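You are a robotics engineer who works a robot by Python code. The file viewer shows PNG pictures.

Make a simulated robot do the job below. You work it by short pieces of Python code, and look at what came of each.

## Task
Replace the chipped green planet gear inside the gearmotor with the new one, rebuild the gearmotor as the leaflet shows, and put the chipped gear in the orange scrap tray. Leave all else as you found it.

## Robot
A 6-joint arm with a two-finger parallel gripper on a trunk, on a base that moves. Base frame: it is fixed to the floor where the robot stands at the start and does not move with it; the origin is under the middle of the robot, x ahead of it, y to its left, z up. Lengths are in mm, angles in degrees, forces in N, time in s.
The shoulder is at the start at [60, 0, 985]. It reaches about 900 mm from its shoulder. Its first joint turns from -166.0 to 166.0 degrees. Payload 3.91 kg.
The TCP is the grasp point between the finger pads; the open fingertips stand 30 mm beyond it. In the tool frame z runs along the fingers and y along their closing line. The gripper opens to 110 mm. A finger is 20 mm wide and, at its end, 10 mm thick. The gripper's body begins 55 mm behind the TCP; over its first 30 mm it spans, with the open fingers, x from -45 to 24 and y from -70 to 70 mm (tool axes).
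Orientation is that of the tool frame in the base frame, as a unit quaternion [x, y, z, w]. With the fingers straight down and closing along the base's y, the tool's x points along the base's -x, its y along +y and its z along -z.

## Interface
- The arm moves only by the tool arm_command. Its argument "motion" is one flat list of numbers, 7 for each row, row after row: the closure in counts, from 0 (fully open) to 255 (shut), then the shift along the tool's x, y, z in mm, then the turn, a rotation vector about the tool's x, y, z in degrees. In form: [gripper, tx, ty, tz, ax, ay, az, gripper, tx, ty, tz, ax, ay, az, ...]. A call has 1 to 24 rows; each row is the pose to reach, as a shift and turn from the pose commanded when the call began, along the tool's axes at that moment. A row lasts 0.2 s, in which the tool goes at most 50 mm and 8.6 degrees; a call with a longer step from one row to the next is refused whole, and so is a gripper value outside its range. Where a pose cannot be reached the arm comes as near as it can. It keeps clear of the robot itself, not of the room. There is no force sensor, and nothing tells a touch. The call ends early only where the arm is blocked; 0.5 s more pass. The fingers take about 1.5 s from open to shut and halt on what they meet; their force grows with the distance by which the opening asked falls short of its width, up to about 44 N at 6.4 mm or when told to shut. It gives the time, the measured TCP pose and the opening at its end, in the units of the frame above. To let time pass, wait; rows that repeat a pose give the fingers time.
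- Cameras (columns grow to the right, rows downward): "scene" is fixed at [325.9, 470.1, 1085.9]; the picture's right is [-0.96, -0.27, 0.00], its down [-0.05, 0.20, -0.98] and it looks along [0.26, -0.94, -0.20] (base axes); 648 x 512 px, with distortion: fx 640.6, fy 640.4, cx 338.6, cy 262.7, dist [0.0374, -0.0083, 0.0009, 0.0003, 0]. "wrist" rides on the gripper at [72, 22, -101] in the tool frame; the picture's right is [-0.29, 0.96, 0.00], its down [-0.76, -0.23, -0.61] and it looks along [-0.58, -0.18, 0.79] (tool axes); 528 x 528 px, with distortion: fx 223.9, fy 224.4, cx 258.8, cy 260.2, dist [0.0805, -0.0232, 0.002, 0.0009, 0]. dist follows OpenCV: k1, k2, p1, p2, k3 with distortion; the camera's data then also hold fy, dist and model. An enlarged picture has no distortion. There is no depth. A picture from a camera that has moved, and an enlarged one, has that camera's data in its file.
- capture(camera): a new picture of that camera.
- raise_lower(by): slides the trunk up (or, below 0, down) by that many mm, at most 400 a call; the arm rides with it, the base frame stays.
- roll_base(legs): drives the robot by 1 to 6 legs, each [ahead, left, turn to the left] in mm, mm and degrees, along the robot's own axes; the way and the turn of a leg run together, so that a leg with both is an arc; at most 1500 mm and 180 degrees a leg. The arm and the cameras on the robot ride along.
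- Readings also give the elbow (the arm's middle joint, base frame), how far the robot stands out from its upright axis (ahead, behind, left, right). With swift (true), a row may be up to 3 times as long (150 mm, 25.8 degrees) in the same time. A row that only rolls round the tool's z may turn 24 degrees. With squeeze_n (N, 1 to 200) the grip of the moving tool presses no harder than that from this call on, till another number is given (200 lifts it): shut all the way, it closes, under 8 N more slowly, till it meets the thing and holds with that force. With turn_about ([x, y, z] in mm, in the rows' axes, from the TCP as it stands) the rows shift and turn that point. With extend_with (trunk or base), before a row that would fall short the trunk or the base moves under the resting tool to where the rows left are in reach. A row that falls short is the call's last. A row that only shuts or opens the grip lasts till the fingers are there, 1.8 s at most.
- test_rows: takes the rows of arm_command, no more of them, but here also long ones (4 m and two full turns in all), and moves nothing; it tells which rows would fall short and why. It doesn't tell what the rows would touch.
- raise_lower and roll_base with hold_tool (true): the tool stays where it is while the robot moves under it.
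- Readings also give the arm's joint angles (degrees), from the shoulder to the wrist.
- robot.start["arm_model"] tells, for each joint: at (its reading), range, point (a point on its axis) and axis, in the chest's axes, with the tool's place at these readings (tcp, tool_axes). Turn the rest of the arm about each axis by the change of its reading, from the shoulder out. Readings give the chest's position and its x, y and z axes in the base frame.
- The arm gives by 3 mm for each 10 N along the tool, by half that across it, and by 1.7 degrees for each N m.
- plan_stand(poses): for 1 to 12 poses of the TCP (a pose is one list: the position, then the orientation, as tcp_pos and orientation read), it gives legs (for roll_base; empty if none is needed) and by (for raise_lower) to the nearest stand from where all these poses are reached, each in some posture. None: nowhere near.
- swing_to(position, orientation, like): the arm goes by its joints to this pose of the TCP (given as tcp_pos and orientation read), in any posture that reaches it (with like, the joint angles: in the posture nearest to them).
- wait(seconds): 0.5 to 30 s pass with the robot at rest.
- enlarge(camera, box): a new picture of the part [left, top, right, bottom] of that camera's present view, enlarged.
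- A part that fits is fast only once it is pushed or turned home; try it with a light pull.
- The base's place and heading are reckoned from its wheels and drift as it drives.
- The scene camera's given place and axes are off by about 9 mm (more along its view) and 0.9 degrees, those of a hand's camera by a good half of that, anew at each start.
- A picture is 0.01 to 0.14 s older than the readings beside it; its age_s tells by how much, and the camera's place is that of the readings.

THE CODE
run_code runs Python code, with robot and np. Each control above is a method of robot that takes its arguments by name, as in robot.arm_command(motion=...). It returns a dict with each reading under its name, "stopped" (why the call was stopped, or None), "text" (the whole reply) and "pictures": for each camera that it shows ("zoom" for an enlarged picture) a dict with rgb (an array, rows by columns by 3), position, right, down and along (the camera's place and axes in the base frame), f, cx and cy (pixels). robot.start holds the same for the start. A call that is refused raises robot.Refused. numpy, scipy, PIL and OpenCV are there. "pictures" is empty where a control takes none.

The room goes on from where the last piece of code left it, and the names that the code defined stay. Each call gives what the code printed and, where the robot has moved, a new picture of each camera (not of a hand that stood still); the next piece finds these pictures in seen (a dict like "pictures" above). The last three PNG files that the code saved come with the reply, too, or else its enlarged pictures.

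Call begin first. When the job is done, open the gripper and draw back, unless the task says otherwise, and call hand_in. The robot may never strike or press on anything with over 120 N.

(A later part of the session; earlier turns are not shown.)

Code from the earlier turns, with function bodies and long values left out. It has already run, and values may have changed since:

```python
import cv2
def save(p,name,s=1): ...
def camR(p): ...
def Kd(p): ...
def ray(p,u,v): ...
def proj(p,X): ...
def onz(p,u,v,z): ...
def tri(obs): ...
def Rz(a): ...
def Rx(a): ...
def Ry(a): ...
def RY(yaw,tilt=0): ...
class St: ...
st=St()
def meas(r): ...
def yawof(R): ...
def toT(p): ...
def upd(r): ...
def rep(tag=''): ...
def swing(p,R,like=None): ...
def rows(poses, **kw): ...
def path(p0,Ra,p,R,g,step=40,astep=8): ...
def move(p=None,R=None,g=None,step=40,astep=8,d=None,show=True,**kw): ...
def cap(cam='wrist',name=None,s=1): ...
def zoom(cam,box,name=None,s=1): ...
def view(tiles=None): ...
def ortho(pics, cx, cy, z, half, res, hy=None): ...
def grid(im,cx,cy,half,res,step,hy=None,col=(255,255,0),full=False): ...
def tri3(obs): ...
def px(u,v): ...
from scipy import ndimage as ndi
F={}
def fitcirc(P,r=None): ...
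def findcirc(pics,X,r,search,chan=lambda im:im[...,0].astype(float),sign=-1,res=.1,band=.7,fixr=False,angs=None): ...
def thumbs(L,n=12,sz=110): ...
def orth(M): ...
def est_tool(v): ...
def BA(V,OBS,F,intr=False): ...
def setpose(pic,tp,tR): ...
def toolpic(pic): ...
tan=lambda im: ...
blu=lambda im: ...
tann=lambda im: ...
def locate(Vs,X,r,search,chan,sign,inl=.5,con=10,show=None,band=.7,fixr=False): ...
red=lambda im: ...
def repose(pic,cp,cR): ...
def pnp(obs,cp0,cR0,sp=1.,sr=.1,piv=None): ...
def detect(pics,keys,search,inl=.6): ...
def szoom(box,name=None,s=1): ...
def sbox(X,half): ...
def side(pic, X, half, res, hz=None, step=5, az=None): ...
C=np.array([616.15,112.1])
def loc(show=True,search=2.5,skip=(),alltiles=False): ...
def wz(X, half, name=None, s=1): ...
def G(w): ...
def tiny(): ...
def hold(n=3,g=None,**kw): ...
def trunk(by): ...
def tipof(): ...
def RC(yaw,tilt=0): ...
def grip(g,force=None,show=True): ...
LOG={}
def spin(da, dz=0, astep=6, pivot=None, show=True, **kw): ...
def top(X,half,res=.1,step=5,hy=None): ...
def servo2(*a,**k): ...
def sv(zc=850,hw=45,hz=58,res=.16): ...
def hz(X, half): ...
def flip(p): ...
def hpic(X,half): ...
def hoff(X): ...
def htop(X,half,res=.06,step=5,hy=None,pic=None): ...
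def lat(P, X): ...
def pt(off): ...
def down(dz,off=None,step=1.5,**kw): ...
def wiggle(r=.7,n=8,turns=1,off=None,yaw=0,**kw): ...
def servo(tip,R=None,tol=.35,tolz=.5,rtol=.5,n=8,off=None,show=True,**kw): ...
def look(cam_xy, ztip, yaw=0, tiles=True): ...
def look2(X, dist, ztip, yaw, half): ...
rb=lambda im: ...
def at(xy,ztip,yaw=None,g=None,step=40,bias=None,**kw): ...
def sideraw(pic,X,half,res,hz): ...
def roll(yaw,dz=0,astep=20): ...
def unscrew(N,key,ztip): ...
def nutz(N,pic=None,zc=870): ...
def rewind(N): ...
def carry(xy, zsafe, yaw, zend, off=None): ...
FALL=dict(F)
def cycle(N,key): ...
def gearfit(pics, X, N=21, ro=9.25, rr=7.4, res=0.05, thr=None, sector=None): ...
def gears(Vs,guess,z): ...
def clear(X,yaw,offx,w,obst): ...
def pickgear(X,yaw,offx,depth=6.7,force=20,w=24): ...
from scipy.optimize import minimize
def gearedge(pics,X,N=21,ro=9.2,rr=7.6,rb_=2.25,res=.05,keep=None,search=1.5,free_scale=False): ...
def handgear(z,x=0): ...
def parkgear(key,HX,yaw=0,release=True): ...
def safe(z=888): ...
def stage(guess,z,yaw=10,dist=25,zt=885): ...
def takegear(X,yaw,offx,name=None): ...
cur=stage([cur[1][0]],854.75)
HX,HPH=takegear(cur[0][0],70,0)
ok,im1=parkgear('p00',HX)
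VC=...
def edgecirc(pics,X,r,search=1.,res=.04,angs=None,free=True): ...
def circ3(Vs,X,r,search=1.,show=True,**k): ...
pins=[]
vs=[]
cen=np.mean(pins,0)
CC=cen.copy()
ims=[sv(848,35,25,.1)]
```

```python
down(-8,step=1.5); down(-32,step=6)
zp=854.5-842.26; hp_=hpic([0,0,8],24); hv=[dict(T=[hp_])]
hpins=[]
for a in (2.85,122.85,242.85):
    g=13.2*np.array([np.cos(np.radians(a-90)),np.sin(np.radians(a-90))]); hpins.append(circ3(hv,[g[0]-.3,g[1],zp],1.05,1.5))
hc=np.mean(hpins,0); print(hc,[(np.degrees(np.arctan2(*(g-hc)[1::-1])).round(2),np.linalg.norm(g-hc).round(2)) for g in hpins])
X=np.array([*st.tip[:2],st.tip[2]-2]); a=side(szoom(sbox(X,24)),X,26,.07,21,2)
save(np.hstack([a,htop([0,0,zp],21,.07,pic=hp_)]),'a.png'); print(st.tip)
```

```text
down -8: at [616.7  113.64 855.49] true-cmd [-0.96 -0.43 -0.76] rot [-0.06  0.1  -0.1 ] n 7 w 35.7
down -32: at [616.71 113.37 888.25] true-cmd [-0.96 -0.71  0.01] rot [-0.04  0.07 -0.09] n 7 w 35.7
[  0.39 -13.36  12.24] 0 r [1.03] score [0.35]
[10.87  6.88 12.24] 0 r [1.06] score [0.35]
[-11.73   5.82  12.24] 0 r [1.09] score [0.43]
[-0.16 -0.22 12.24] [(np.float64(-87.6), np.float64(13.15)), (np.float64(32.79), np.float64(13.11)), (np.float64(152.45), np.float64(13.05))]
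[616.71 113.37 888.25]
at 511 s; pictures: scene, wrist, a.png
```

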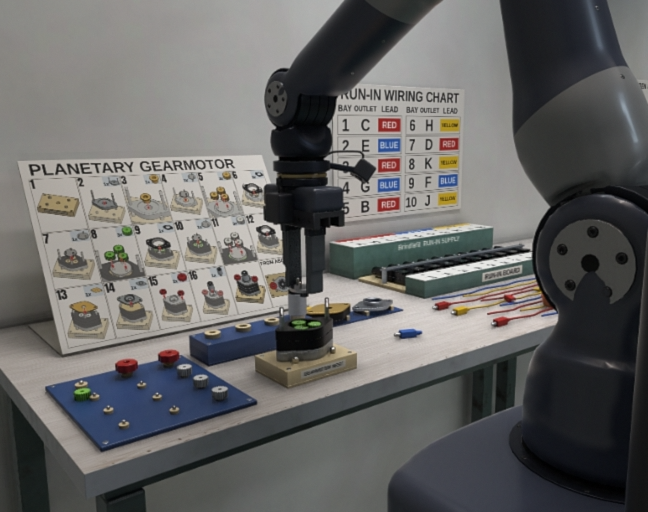

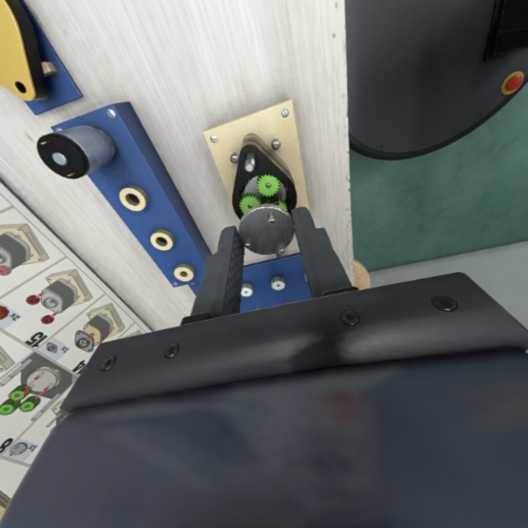

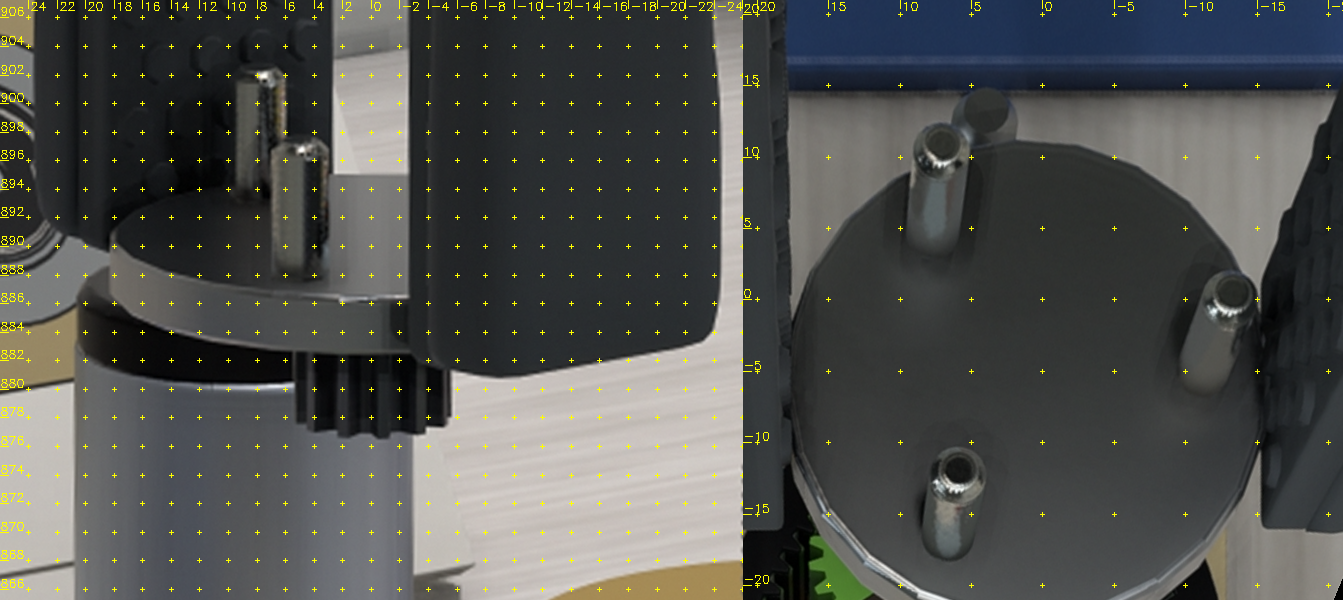

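```python
P=FALL['s1']['X']; F.pop('s1'); OFF=hoff([-.15,-.1,-10.3])
carry(P,895,90,P[2]+10.3+12,OFF)
servo(P+[0,0,1.8],90,off=OFF,tol=.3,tolz=.7)
X=P+[0,0,8]; ims=[side(szoom(sbox(X,22)),X,24,.08,18,2)]
q=down(4,OFF,step=4)
if q[2]<P[2]-1.2:
    q=down(5,OFF); q=down(q[2]-(P[2]-9.15)+.5,OFF)
ims.append(side(szoom(sbox(X,22)),X,24,.08,18,2)); save(np.hstack(ims),'a.png')
```

```text
servo NOT ok it 8 at [735.96 135.67 817.01] err [-0.3  -0.36 -0.39] rot [-0.06  0.07 -0.08] n 6 sd [0.02 0.02 0.05] true-cmd [-0.55 -0.38 -0.22] w 35.7
down 4: at [736.12 136.28 812.75] true-cmd [-0.4   0.22 -0.48] rot [-0.05  0.06 -0.06] n 6 w 35.7
down 5: at [735.9  135.76 808.26] true-cmd [-0.6  -0.3   0.03] rot [-0.04  0.09 -0.07] n 6 w 35.7
down 2.307494014480312: at [736.04 136.24 806.64] true-cmd [-0.47  0.19  0.72] rot [-0.05  0.07 -0.08] n 6 w 35.7
at 521 s; pictures: scene, wrist, a.png
```

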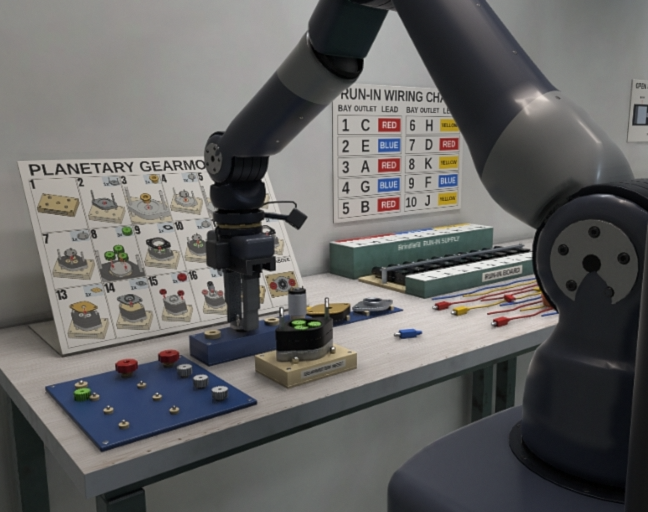

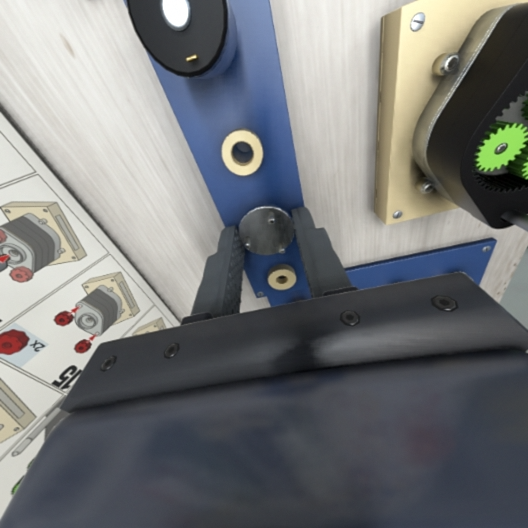

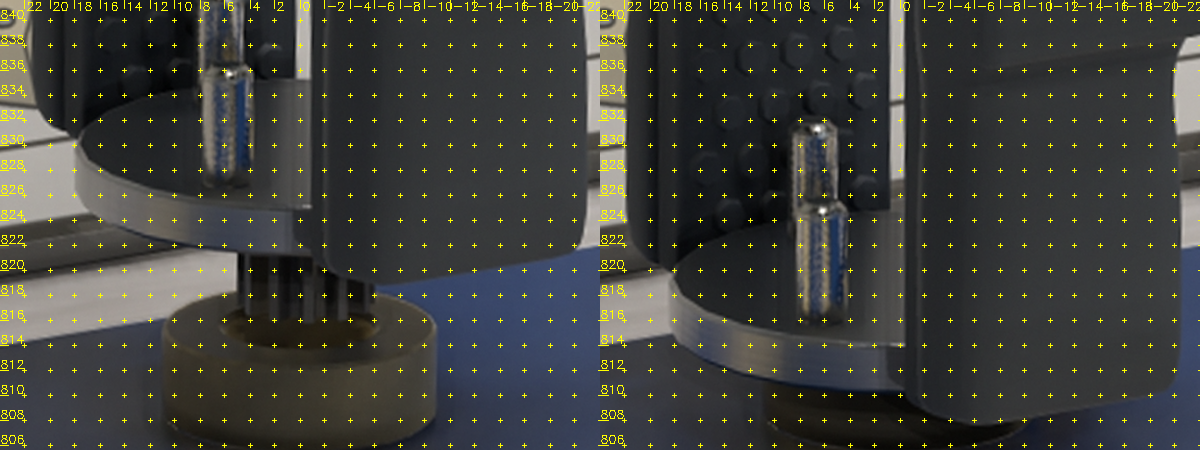

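```python
grip(G(46)); loc(); LOG['carrier_park']=(st.tp.copy(),st.tR.copy())
move(d=[0,0,20],step=10,show=False); safe(890)
VG=[look2([*C,841],d,882,y,48) for d,y in ((15,90),(20,10),(25,-70))]
VGz=[]
for g in [(629.4,113.5),(609.4,124.5),(609.9,101.5)]:
    fs=[gearedge(v['T'],np.array([*g,841.0])) for v in VG]
    X,e=tri3([(v['T'][0]['position'],f[0]) for v,f in zip(VG,fs)]); print(X,e,np.array([f[1] for f in fs]),np.array([f[2] for f in fs])); VGz.append((X,np.median([f[1] for f in fs])))
GG=VGz; cen=np.mean([g[0] for g in GG],0); print(cen,[(np.degrees(np.arctan2(*(g[0]-cen)[1::-1])).round(2),np.linalg.norm(g[0]-cen).round(2)) for g in GG])
for g in [(615.6,149.2),(617,77.2)]: circ3(VG,[*g,870.5],1.95)
z=wz([*C,841],28)
save(np.hstack([grid(ortho(T,*C,841.1,27,.06),*C,27,.06,5) for T in (VG[0]['T'],[z])]),'a.png')
```

```text
grip 45.8
loc tip [736.19 136.1  816.09] yaw 89.93 | true-cmd [-0.2  -0.09 -0.13] rot [-0.1   0.12 -0.07] n 7 maxerr 0.11 sd [0.01 0.02 0.04] w 45.8
[629.67 113.63 840.98] [0.01, 0.02, 0.03] [-2.   -2.17 -2.18] [0.38 0.42 0.38]
[609.36 124.1  841.11] [0.03, 0.01, 0.03] [-1.87 -1.79 -1.88] [0.37 0.4  0.34]
[610.44 101.26 841.  ] [0.04, 0.04, 0.03] [-2.24 -2.38 -2.36] [0.27 0.39 0.39]
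[616.49 113.   841.03] [(np.float64(2.75), np.float64(13.2)), (np.float64(122.72), np.float64(13.2)), (np.float64(-117.27), np.float64(13.21))]
[615.89 148.67 871.24] [0.01, 0.07, 0.08] r [2.02 1.99 1.85] score [0.27 0.21 0.19]
[617.21  76.92 871.01] [0.03, 0.0, 0.02] r [2.02 2.08 1.95] score [0.26 0.44 0.31]
at 530 s; pictures: scene, wrist, a.png
```

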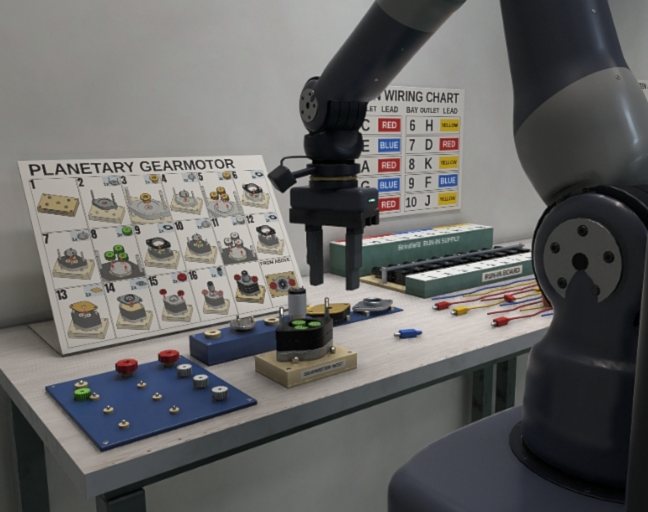

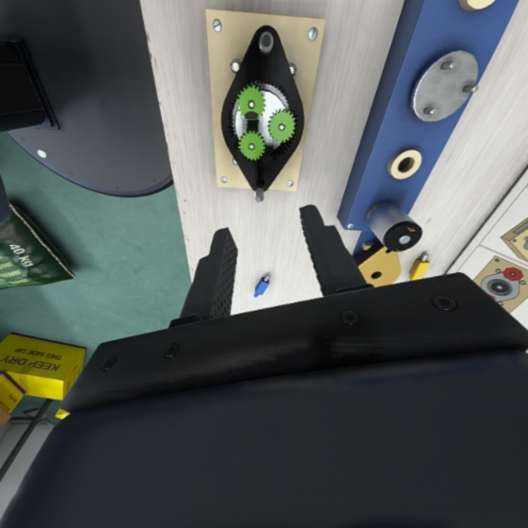

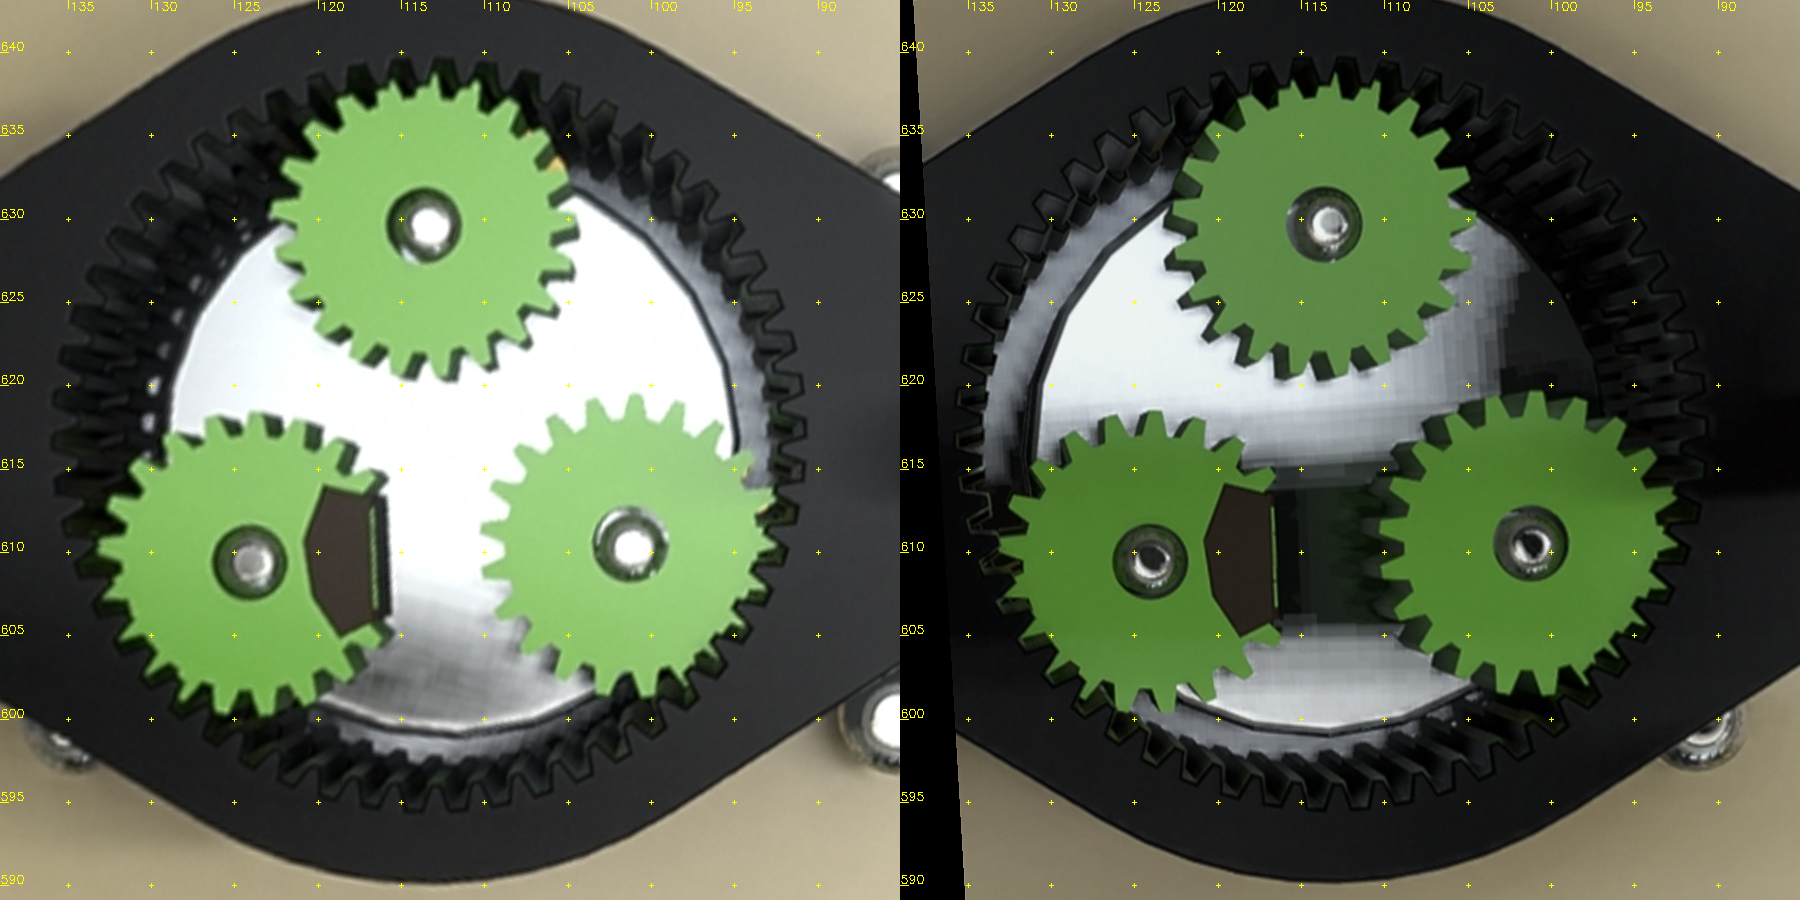

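```python
RC2=np.array([616.95,113.25])
at(RC2,882,91,G(66)); at(RC2,856,91,step=15); servo([*RC2,850],91,tol=.7,tolz=1,show=False)
move(d=[0,0,-18],step=5,show=False); servo([*RC2,832],91,tol=.35,tolz=.5)
grip(255,30); loc(); LOG['ring2_pick']=(st.tp.copy(),st.tR.copy())
down(-3,step=1); ims=[sv(840,45,35,.14)]
down(-6,step=1); ims.append(sv(840,45,35,.14))
save(np.hstack(ims),'a.png'); zr=841.3-(LOG['ring2_pick'][0][2]-30); save(htop([0,0,zr],46,.1,5,30),'b.png')
```

```text
servo ok it 3 at [616.89 113.05 831.76] err [-0.06 -0.2  -0.24] rot [-0.03 -0.17  0.04] n 6 sd [0.04 0.03 0.06] true-cmd [-0.78 -0.56  0.23] w 65.6
grip 52.7
loc tip [616.18 113.17 832.29] yaw 91.04 | true-cmd [-1.47 -0.41  0.76] rot [-0.1  -0.13  0.04] n 7 maxerr 0.14 sd [0.04 0.04 0.08] w 52.7
down -3: at [616.42 113.08 834.17] true-cmd [-1.19 -0.46 -0.36] rot [-0.16 -0.05  0.03] n 7 w 52.7
down -6: at [616.68 113.48 839.93] true-cmd [-0.89 -0.04 -0.6 ] rot [-0.21 -0.    0.04] n 6 w 52.7
at 544 s; pictures: scene, wrist, a.png, b.png
```

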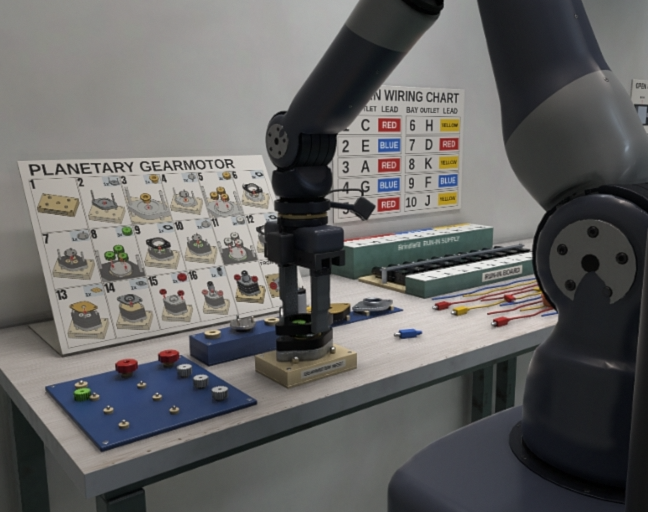

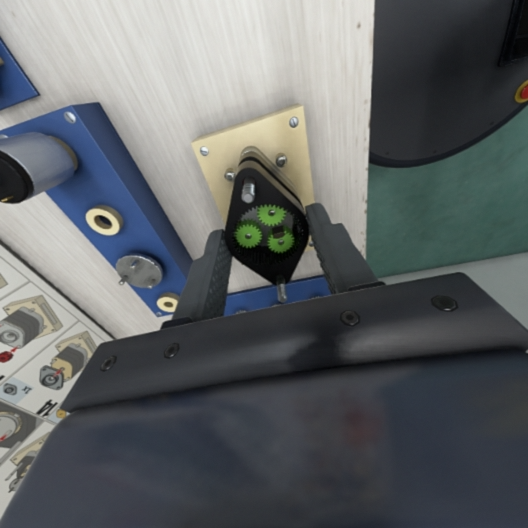

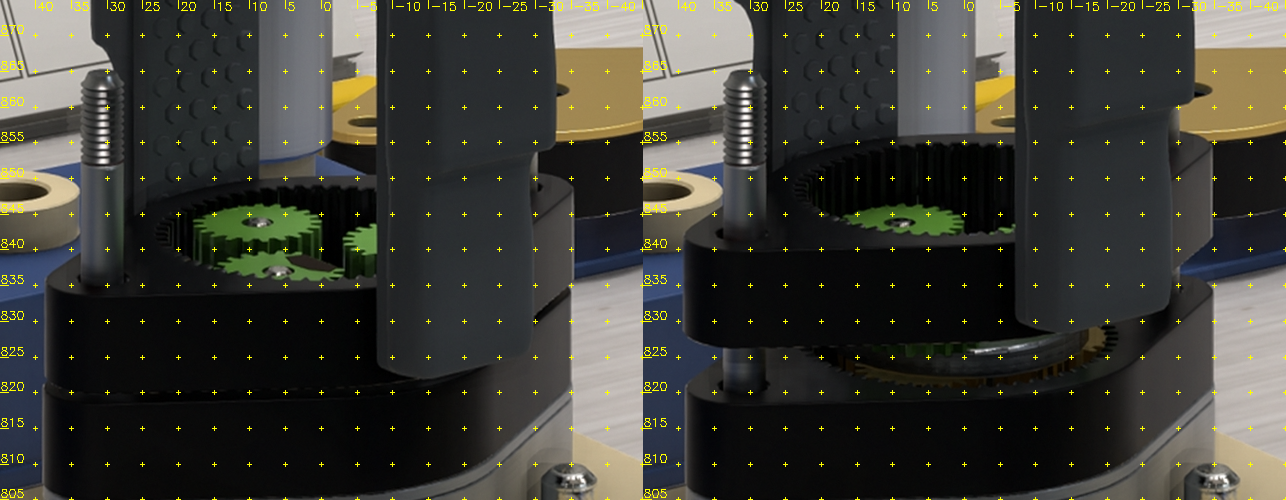

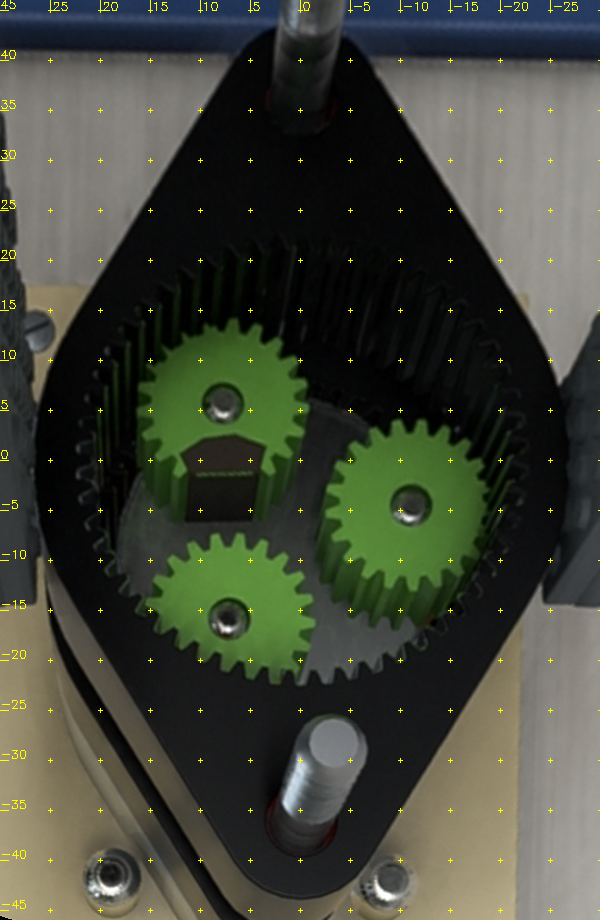

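```python
down(-12,step=1.5); down(-14,step=2); down(-18,step=3); s1=sv(850,45,45,.16)
for x in (-36,36): print(edgecirc(hpic([x,0,zr],9),np.array([x,0,zr]),3.55))
ST3=np.array([680,-25,780.6]); OFF=hoff([0,0,zr-13.6])
carry(ST3,900,90,ST3[2]+4.6+14)
servo(ST3+[0,0,4],90,off=OFF,tol=.8,tolz=.8)
q=down(3,OFF); q=down(max(q[2]-ST3[2]+.8,.8),OFF)
X=ST3+[0,0,8]; save(np.hstack([s1,side(szoom(sbox(X,45)),X,50,.16,45,5)]),'a.png')
```

```text
down -12: at [615.98 113.12 852.44] true-cmd [-1.62 -0.44 -0.09] rot [-0.14 -0.06  0.03] n 6 w 52.7
down -14: at [615.95 113.38 866.77] true-cmd [-1.65 -0.19  0.24] rot [-0.13 -0.03  0.05] n 7 w 52.7
down -18: at [616.37 113.59 885.06] true-cmd [-1.23  0.02  0.53] rot [-0.12 -0.05  0.05] n 7 w 52.7
(array([-35.9 ,  -0.16,   9.01]), np.float64(3.5724893957903205), np.float64(0.41411220978727814))
(array([36.19,  0.05,  9.01]), np.float64(3.499250510555388), np.float64(0.3400221518920109))
NO LANDMARKS
servo ok it 1 at [680.04 -24.48 784.98] err [0.04 0.52 0.38] rot [0.01 0.07 0.22] n 0 sd [1. 1. 1.] true-cmd [-0.78 -0.11  0.28] w 52.7
NO LANDMARKS
down 3: at [679.99 -24.45 781.87] true-cmd [-0.77 -0.03  0.17] rot [-0.06  0.17  0.15] n 0 w 52.7
NO LANDMARKS
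down 2.071696132545571: at [680.15 -24.46 779.89] true-cmd [-0.63 -0.06  0.26] rot [-0.05  0.15  0.21] n 0 w 52.7
at 555 s; pictures: scene, wrist, a.png
```

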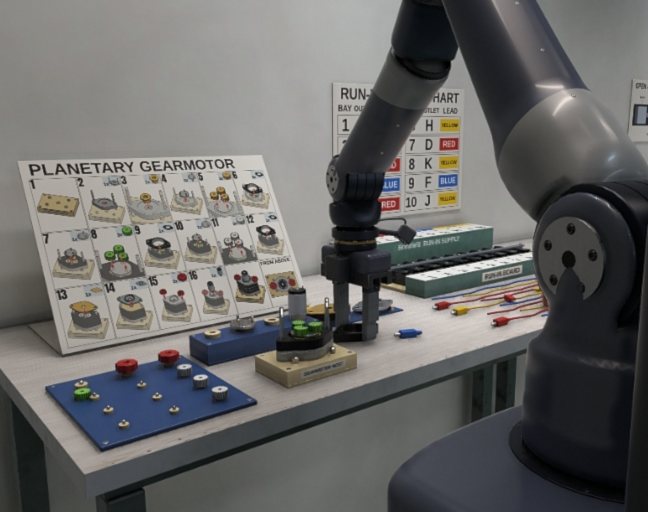

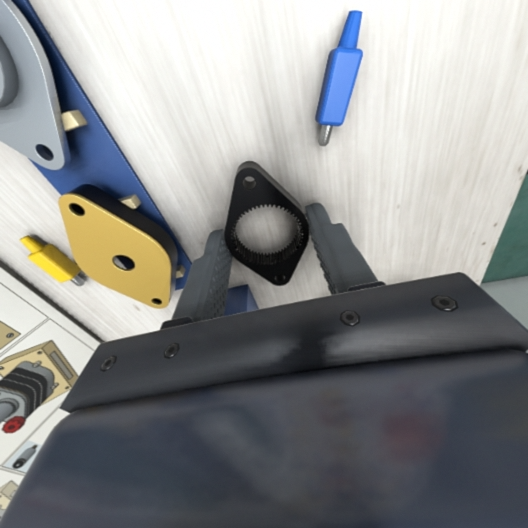

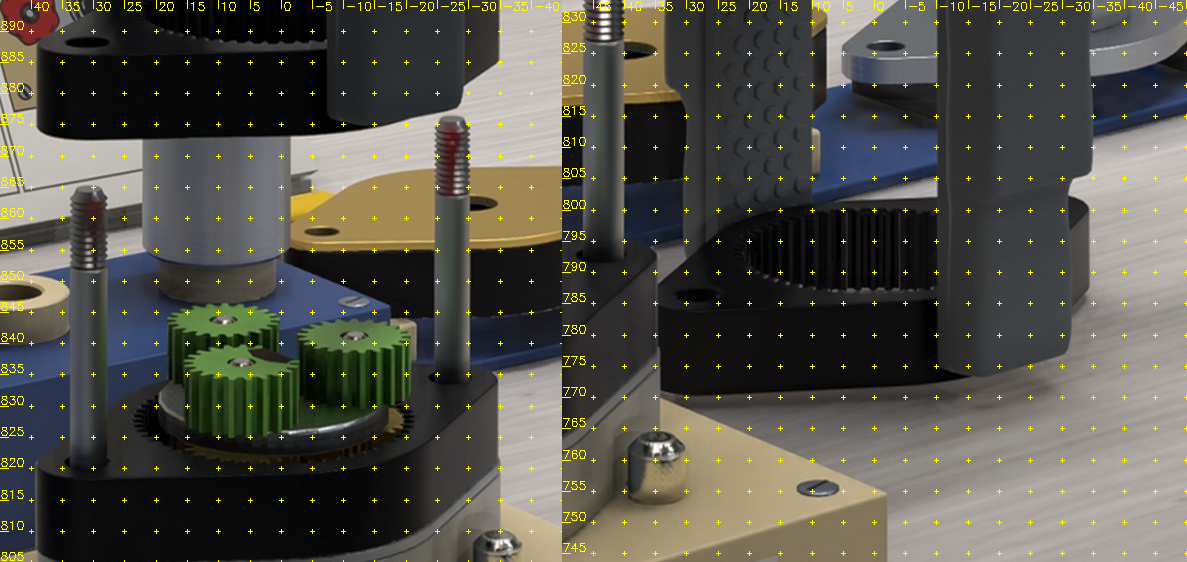

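```python
q=down(1.2,OFF); print(st.mp-st.p)
move(d=[0,0,.8],show=False); grip(G(66)); loc(); LOG['ring2_park']=(st.tp.copy(),st.tR.copy())
move(d=[0,0,25],step=10,show=False); safe(890)
cur=stage([g[0] for g in GG],841.0)
sts=[circ3([st.v],[*g,871],1.98) if False else None for g in [(615.9,148.7),(617.2,76.9)]]
STUD=[((615.9,148.7),3),((617.2,76.9),3)]
ob=STUD+[(cur[j][0],9.3) for j in (0,2)]
for y in (-50,-54,-57,-60,-63,-66): print(y,[(o,float(clear(cur[1][0],y,o,22,ob))) for o in (1,2,3,4,5)])
save(grid(ortho(st.v['T'],*C,841.0,27,.07),*C,27,.07,5),'a.png')
```

```text
NO LANDMARKS
down 1.2: at [680.04 -24.42 778.82] true-cmd [-0.74 -0.02  0.39] rot [-0.03  0.15  0.18] n 0 w 52.7
[-0.2  -0.01  0.58]
grip 66.2
NO LANDMARKS
loc tip [680.05 -24.22 784.11] yaw 90.21 | true-cmd [-0.67  0.21  0.29] rot [-0.09  0.27  0.21] n 0 maxerr 0.00 sd [1. 1. 1.] w 66.2
gear [629.52 114.13 841.  ] phase -1.94 score 0.49
gear [609.35 124.55 841.  ] phase -2.11 score 0.46
gear [610.42 101.81 841.  ] phase -1.90 score 0.47
-50 [(1, -0.2), (2, -0.7), (3, -1.7), (4, -2.7), (5, -3.0)]
-54 [(1, 0.7), (2, 0.7), (3, -0.3), (4, -1.3), (5, -2.3)]
-57 [(1, 1.3), (2, 1.7), (3, 0.7), (4, -0.3), (5, -1.3)]
-60 [(1, 0.8), (2, 1.8), (3, 1.6), (4, 0.6), (5, -0.4)]
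-63 [(1, 0.1), (2, 1.1), (3, 2.1), (4, 1.5), (5, 0.5)]
-66 [(1, -0.6), (2, 0.4), (3, 1.4), (4, 2.4), (5, 1.4)]
at 562 s; pictures: scene, wrist, a.png
```

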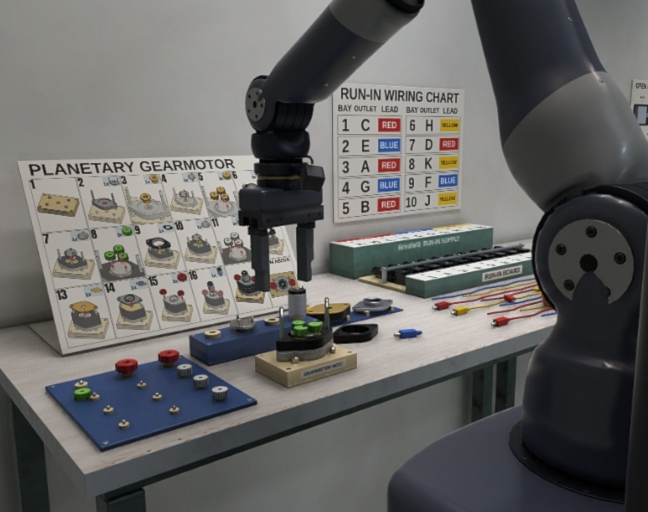

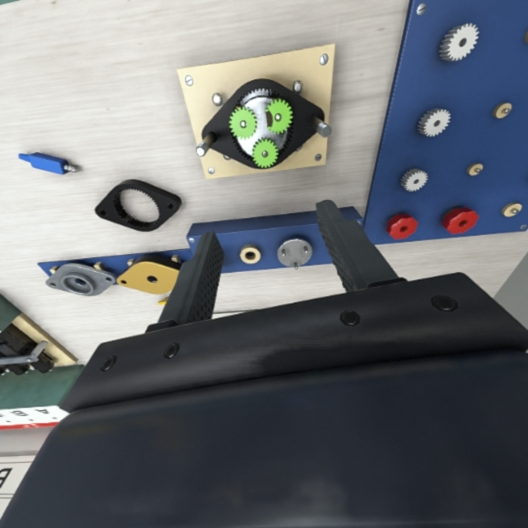

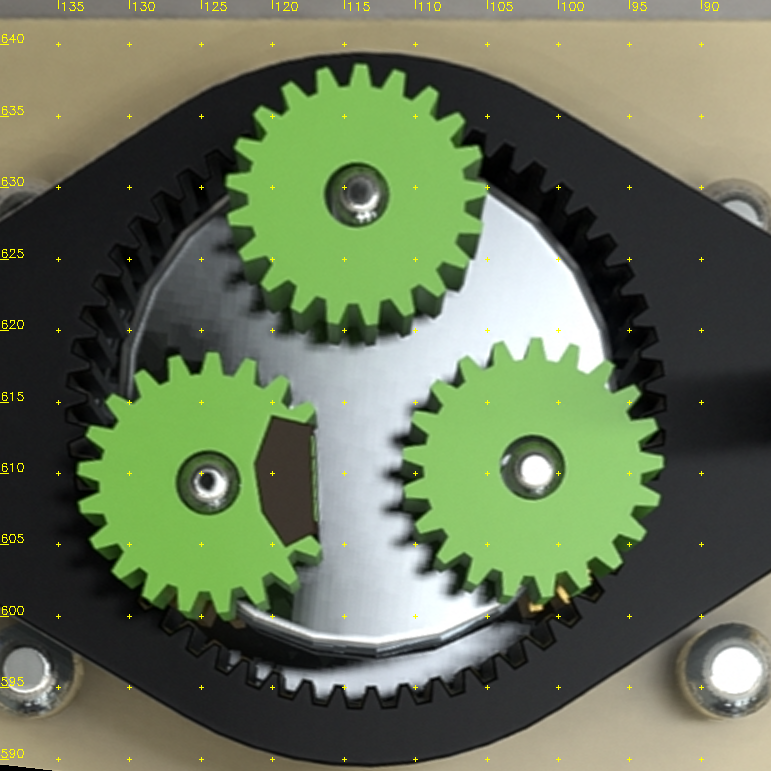

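```python
GREEN=cur
def pickgear(X,yaw,offx,depth=6.7,force=20,w=24,zs=882):
    xy=X[:2]-(Rz(yaw)@[offx,0,0])[:2]
    safe(zs)
    at(xy,max(zs,tipof()[2]),yaw,G(w))
    if X[2]>820: servo([*xy,876],yaw,tol=.6,tolz=1.5,show=False); move(d=[0,0,X[2]+3-876],step=6,show=False)
    else: at(xy,X[2]+8,yaw,step=20)
    servo([*xy,X[2]+3],yaw,tol=.6,tolz=1,show=False)
    move(d=[0,0,-3-depth],step=4,show=False); servo([*xy,X[2]-depth],yaw,tol=.35,tolz=.6)
    grip(255,force); loc()
pickgear(cur[1][0],-64,3,w=22); zt=cur[1][0][2]-st.tip[2]
down(-4,step=1); ims=[sv(845,35,28,.12)]; down(-10,step=2); ims.append(sv(845,35,28,.12))
HX,HPH=handgear(zt,3); ims.append(cv2.resize(st.vis,(ims[0].shape[0],)*2))
save(np.hstack(ims),'a.png')
```

```text
servo ok it 0 at [608.18 127.08 833.83] err [ 0.14 -0.16 -0.47] rot [ 0.04 -0.01 -0.14] n 6 sd [0.04 0.03 0.08] true-cmd [-0.73 -0.37 -0.44] w 22.6
grip 15.0
loc tip [608.14 127.81 833.88] yaw -64.12 | true-cmd [-0.7   0.43 -0.39] rot [-0.08  0.11 -0.12] n 6 maxerr 0.10 sd [0.04 0.03 0.08] w 15.0
down -4: at [608.23 127.36 838.38] true-cmd [-0.61 -0.03  0.11] rot [-0.05  0.11 -0.12] n 6 w 15.0
down -10: at [607.12 127.12 848.48] true-cmd [-1.69 -0.25  0.21] rot [-0.1   0.17 -0.14] n 8 w 15.0
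gear in hand [ 3.52 -0.1   7.12] phase -6.31 score 0.407
at 574 s; pictures: scene, wrist, a.png
```

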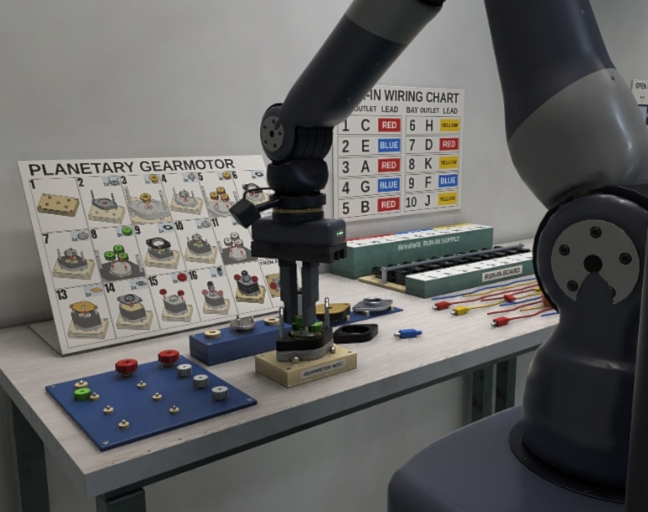

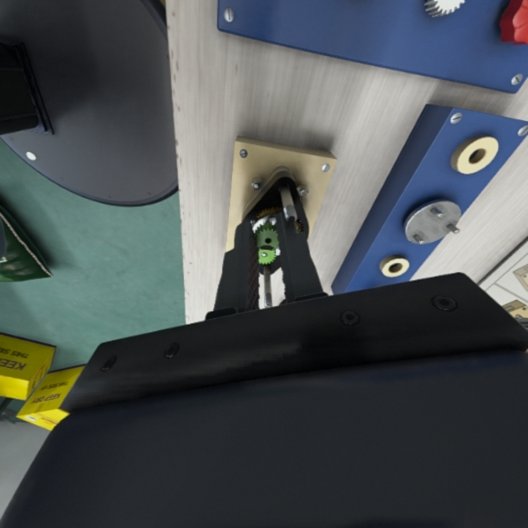

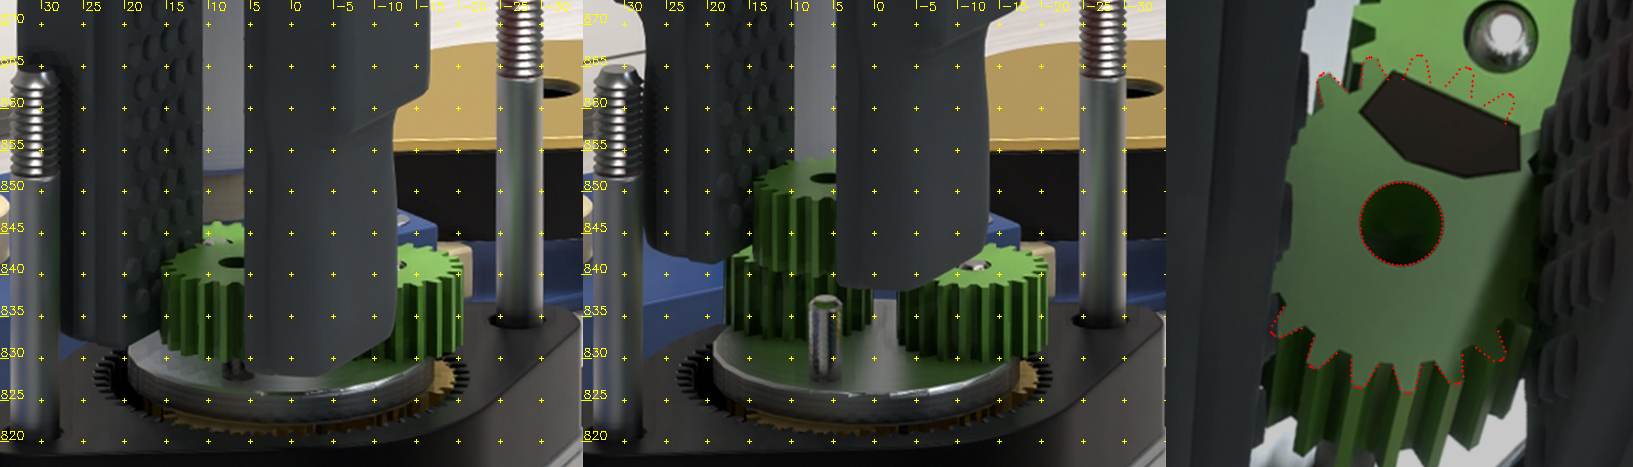

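```python
move(d=[0,0,38],step=6,show=False)
ok,im1=parkgear('p01',HX); print(ok); save(im1,'b.png')
if ok:
    NG=np.array([693.,378,794.4]); safe(840)
    VN=[look2(NG,d,835,y,26) for d,y in ((30,10),(35,70),(35,-50))]
    save(np.hstack([grid(ortho(v['T'],*NG,22,.08),*NG[:2],22,.08,5) for v in VN]),'a.png')
```

```text
servo ok it 5 at [589.14 307.29 794.68] err [-0.21  0.09  0.49] rot [ 0.02 -0.22 -0.3 ] n 6 sd [0.04 0.04 0.05] true-cmd [-1.45  0.88  0.19] w 15.0
down 3.2: at [589.56 306.73 791.06] true-cmd [-1.02  0.3  -0.22] rot [ 0.06 -0.2  -0.28] n 6 w 15.0
down 2.5786383585344765: at [589.47 306.82 788.39] true-cmd [-1.13  0.4  -0.32] rot [ 0.05 -0.24 -0.28] n 5 w 15.0
grip 25.0
True
at 594 s; pictures: scene, wrist, b.png, a.png
```

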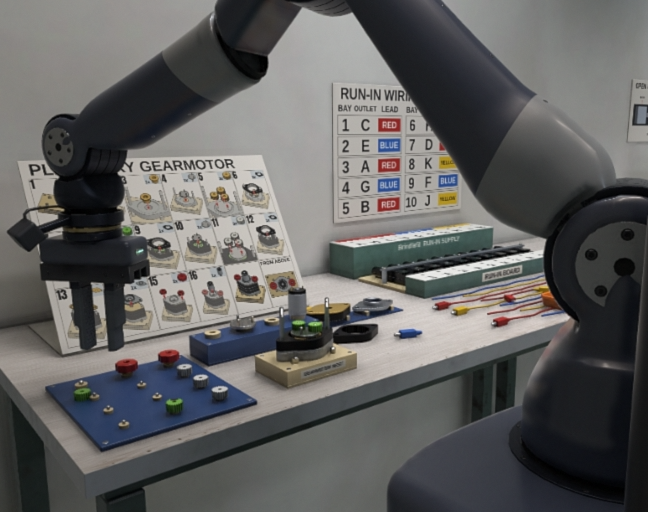

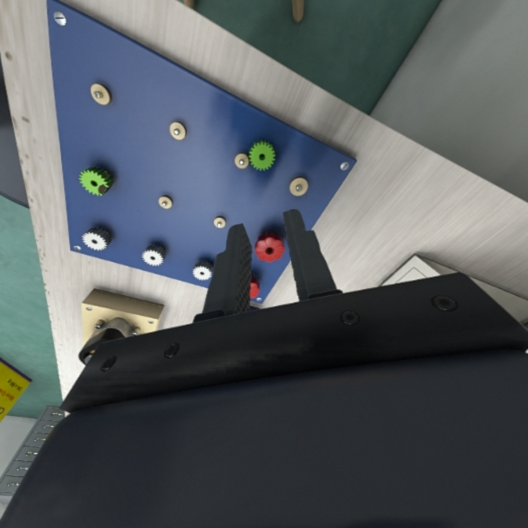

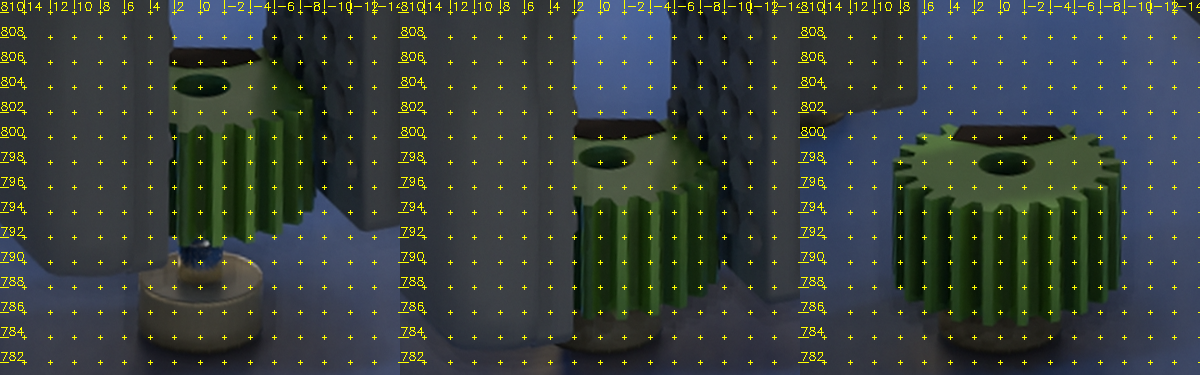

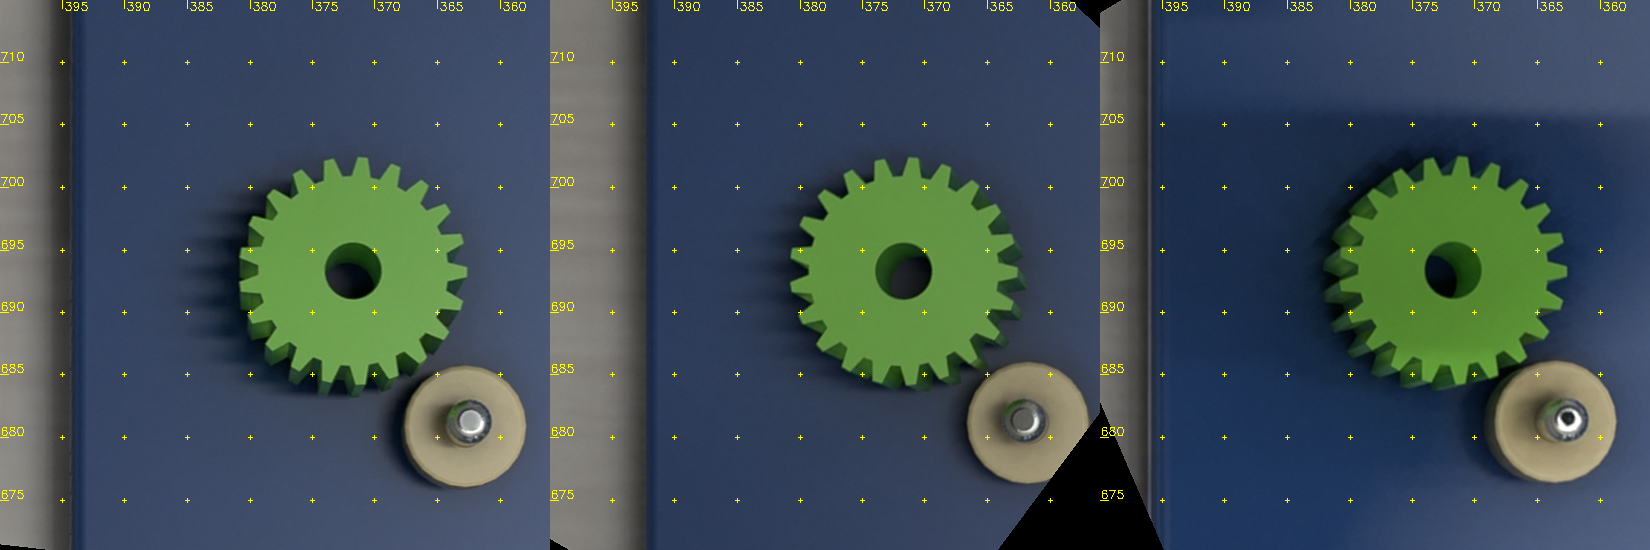

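```python
fs=[gearedge(v['T'],np.array([693.4,371.6,794.4])) for v in VN]
NG,e=tri3([(v['T'][0]['position'],f[0]) for v,f in zip(VN,fs)]); ph=np.median([f[1] for f in fs]); print(NG,e,[f[1] for f in fs])
TP=360/21
def yawfor(ph_src,yaw_dst,ph_dst,near):
    y=yaw_dst-(ph_dst-ph_src); return y+TP*np.round((near-y)/TP)
yp=yawfor(ph,-64,-2.05,38); print(yp)
F.pop('p22',None)
pickgear(NG,yp,3,depth=6.5,w=24,zs=835); zt=NG[2]-st.tip[2]
down(-12,step=3); HX,HPH=handgear(zt,3); print('world phase at -64:',(HPH-64+TP/2)%TP-TP/2)
X=np.array([*NG[:2],803]); a=side(szoom(sbox(X,22)),X,22,.08,20,2)
save(np.hstack([a,cv2.resize(st.vis,(a.shape[0],)*2)]),'a.png'); print(st.tip,zt)
```

```text
[693.35 371.74 794.33] [0.02, 0.04, 0.05] [np.float64(-4.8870291536742805), np.float64(-4.891240853819388), np.float64(-4.849078526476204)]
36.02011370346858
servo ok it 2 at [690.74 369.76 787.93] err [-0.18 -0.21  0.1 ] rot [-0.24 -0.09 -0.29] n 4 sd [0.02 0.01 0.05] true-cmd [-1.25  0.45  0.03] w 24.3
grip 15.1
loc tip [690.25 370.2  787.3 ] yaw 36.15 | true-cmd [-1.63  0.81 -0.6 ] rot [-0.09  0.12  0.13] n 3 maxerr 0.02 sd [0.02 0.02 0.07] w 15.1
down -12: at [690.16 369.02 799.33] true-cmd [-1.73 -0.38 -0.57] rot [-0.06  0.09  0.15] n 5 w 15.1
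gear in hand [ 3.09 -0.2   7.03] phase -4.31 score 0.299
world phase at -64: 0.2602201758412388
[690.16 369.02 799.33] 7.0276048057186244
at 602 s; pictures: scene, wrist, a.png
```

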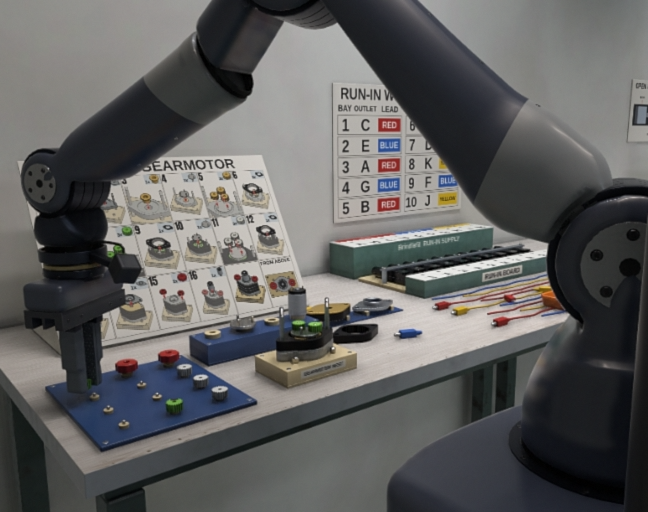

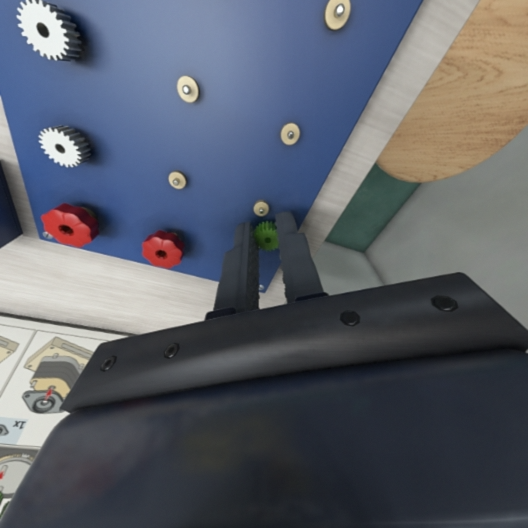

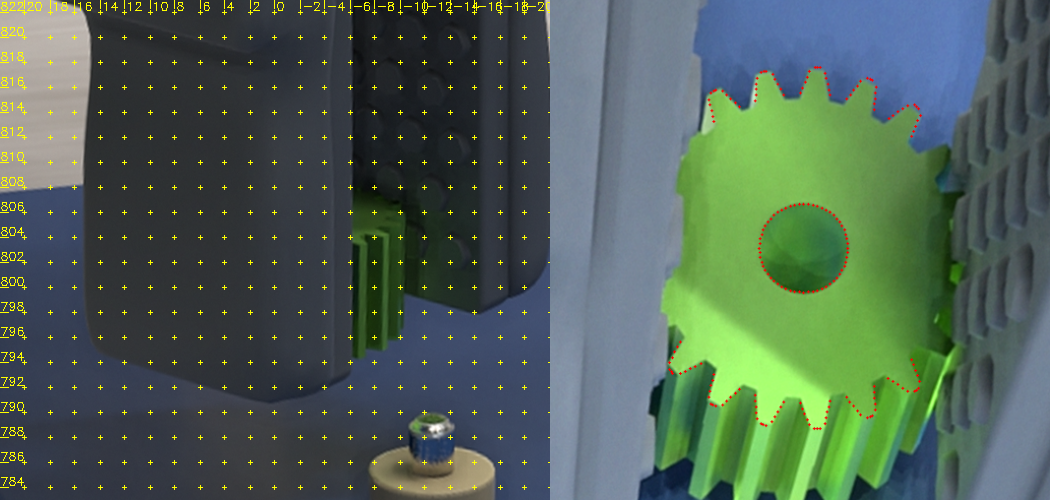

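```python
F['p22']=FALL['p22']
def findpin(g,z,yaws=(10,-64),zt=885):
    safe(zt); Vs=[look2([*g[:2],z],d,zt,y,22) for d,y in zip((22,28),yaws)]
    P=circ3(Vs,[*g[:2],z],1.05,1.5); st.Vs=Vs
    Pz=np.mean([(lambda o:o+(P-o)*(z-o[2])/(P[2]-o[2]))(v['T'][0]['position']) for v in Vs],0)
    return Pz
safe(888); at(C+[20,20],888,10)
PIN=findpin(GREEN[1][0],840.75); print(PIN); vis=st.viss
HX,HPH=handgear(zt,3)
def overpin(PIN,HX,yaw,gap=1.2):
    off=hoff([HX[0],HX[1],HX[2]-9.6]); xy=PIN[:2]-(Rz(yaw)@[HX[0],HX[1],0])[:2]
    at(xy,885,yaw); servo([*PIN[:2],874],yaw,off=off,tol=.6,tolz=1.5,show=False)
    move(d=[0,0,PIN[2]+5-874],step=6,show=False); servo(PIN+[0,0,gap],yaw,off=off,tol=.25,tolz=.6,n=12,rtol=.45)
    return off
yf=-2.05-HPH; yf+=TP*np.round((-65-yf)/TP); print('yaw',yf)
OFF=overpin(PIN,HX,yf)
X=np.array([*PIN[:2],842]); save(side(szoom(sbox(X,22)),X,26,.06,18,2),'a.png'); save(vis,'b.png')
```

```text
[608.77 124.18 839.26] [0.08, 0.08] r [1.05 0.99] score [0.42 0.45]
[608.65 124.29 840.75]
gear in hand [ 3.05 -0.18  7.03] phase -4.21 score 0.432
yaw -66.40906275297098
servo ok it 2 at [608.61 124.35 841.77] err [-0.04  0.06 -0.18] rot [-0.11  0.02  0.28] n 6 sd [0.05 0.04 0.08] true-cmd [-0.8  -0.43  0.43] w 15.1
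at 615 s; pictures: scene, wrist, a.png, b.png
```

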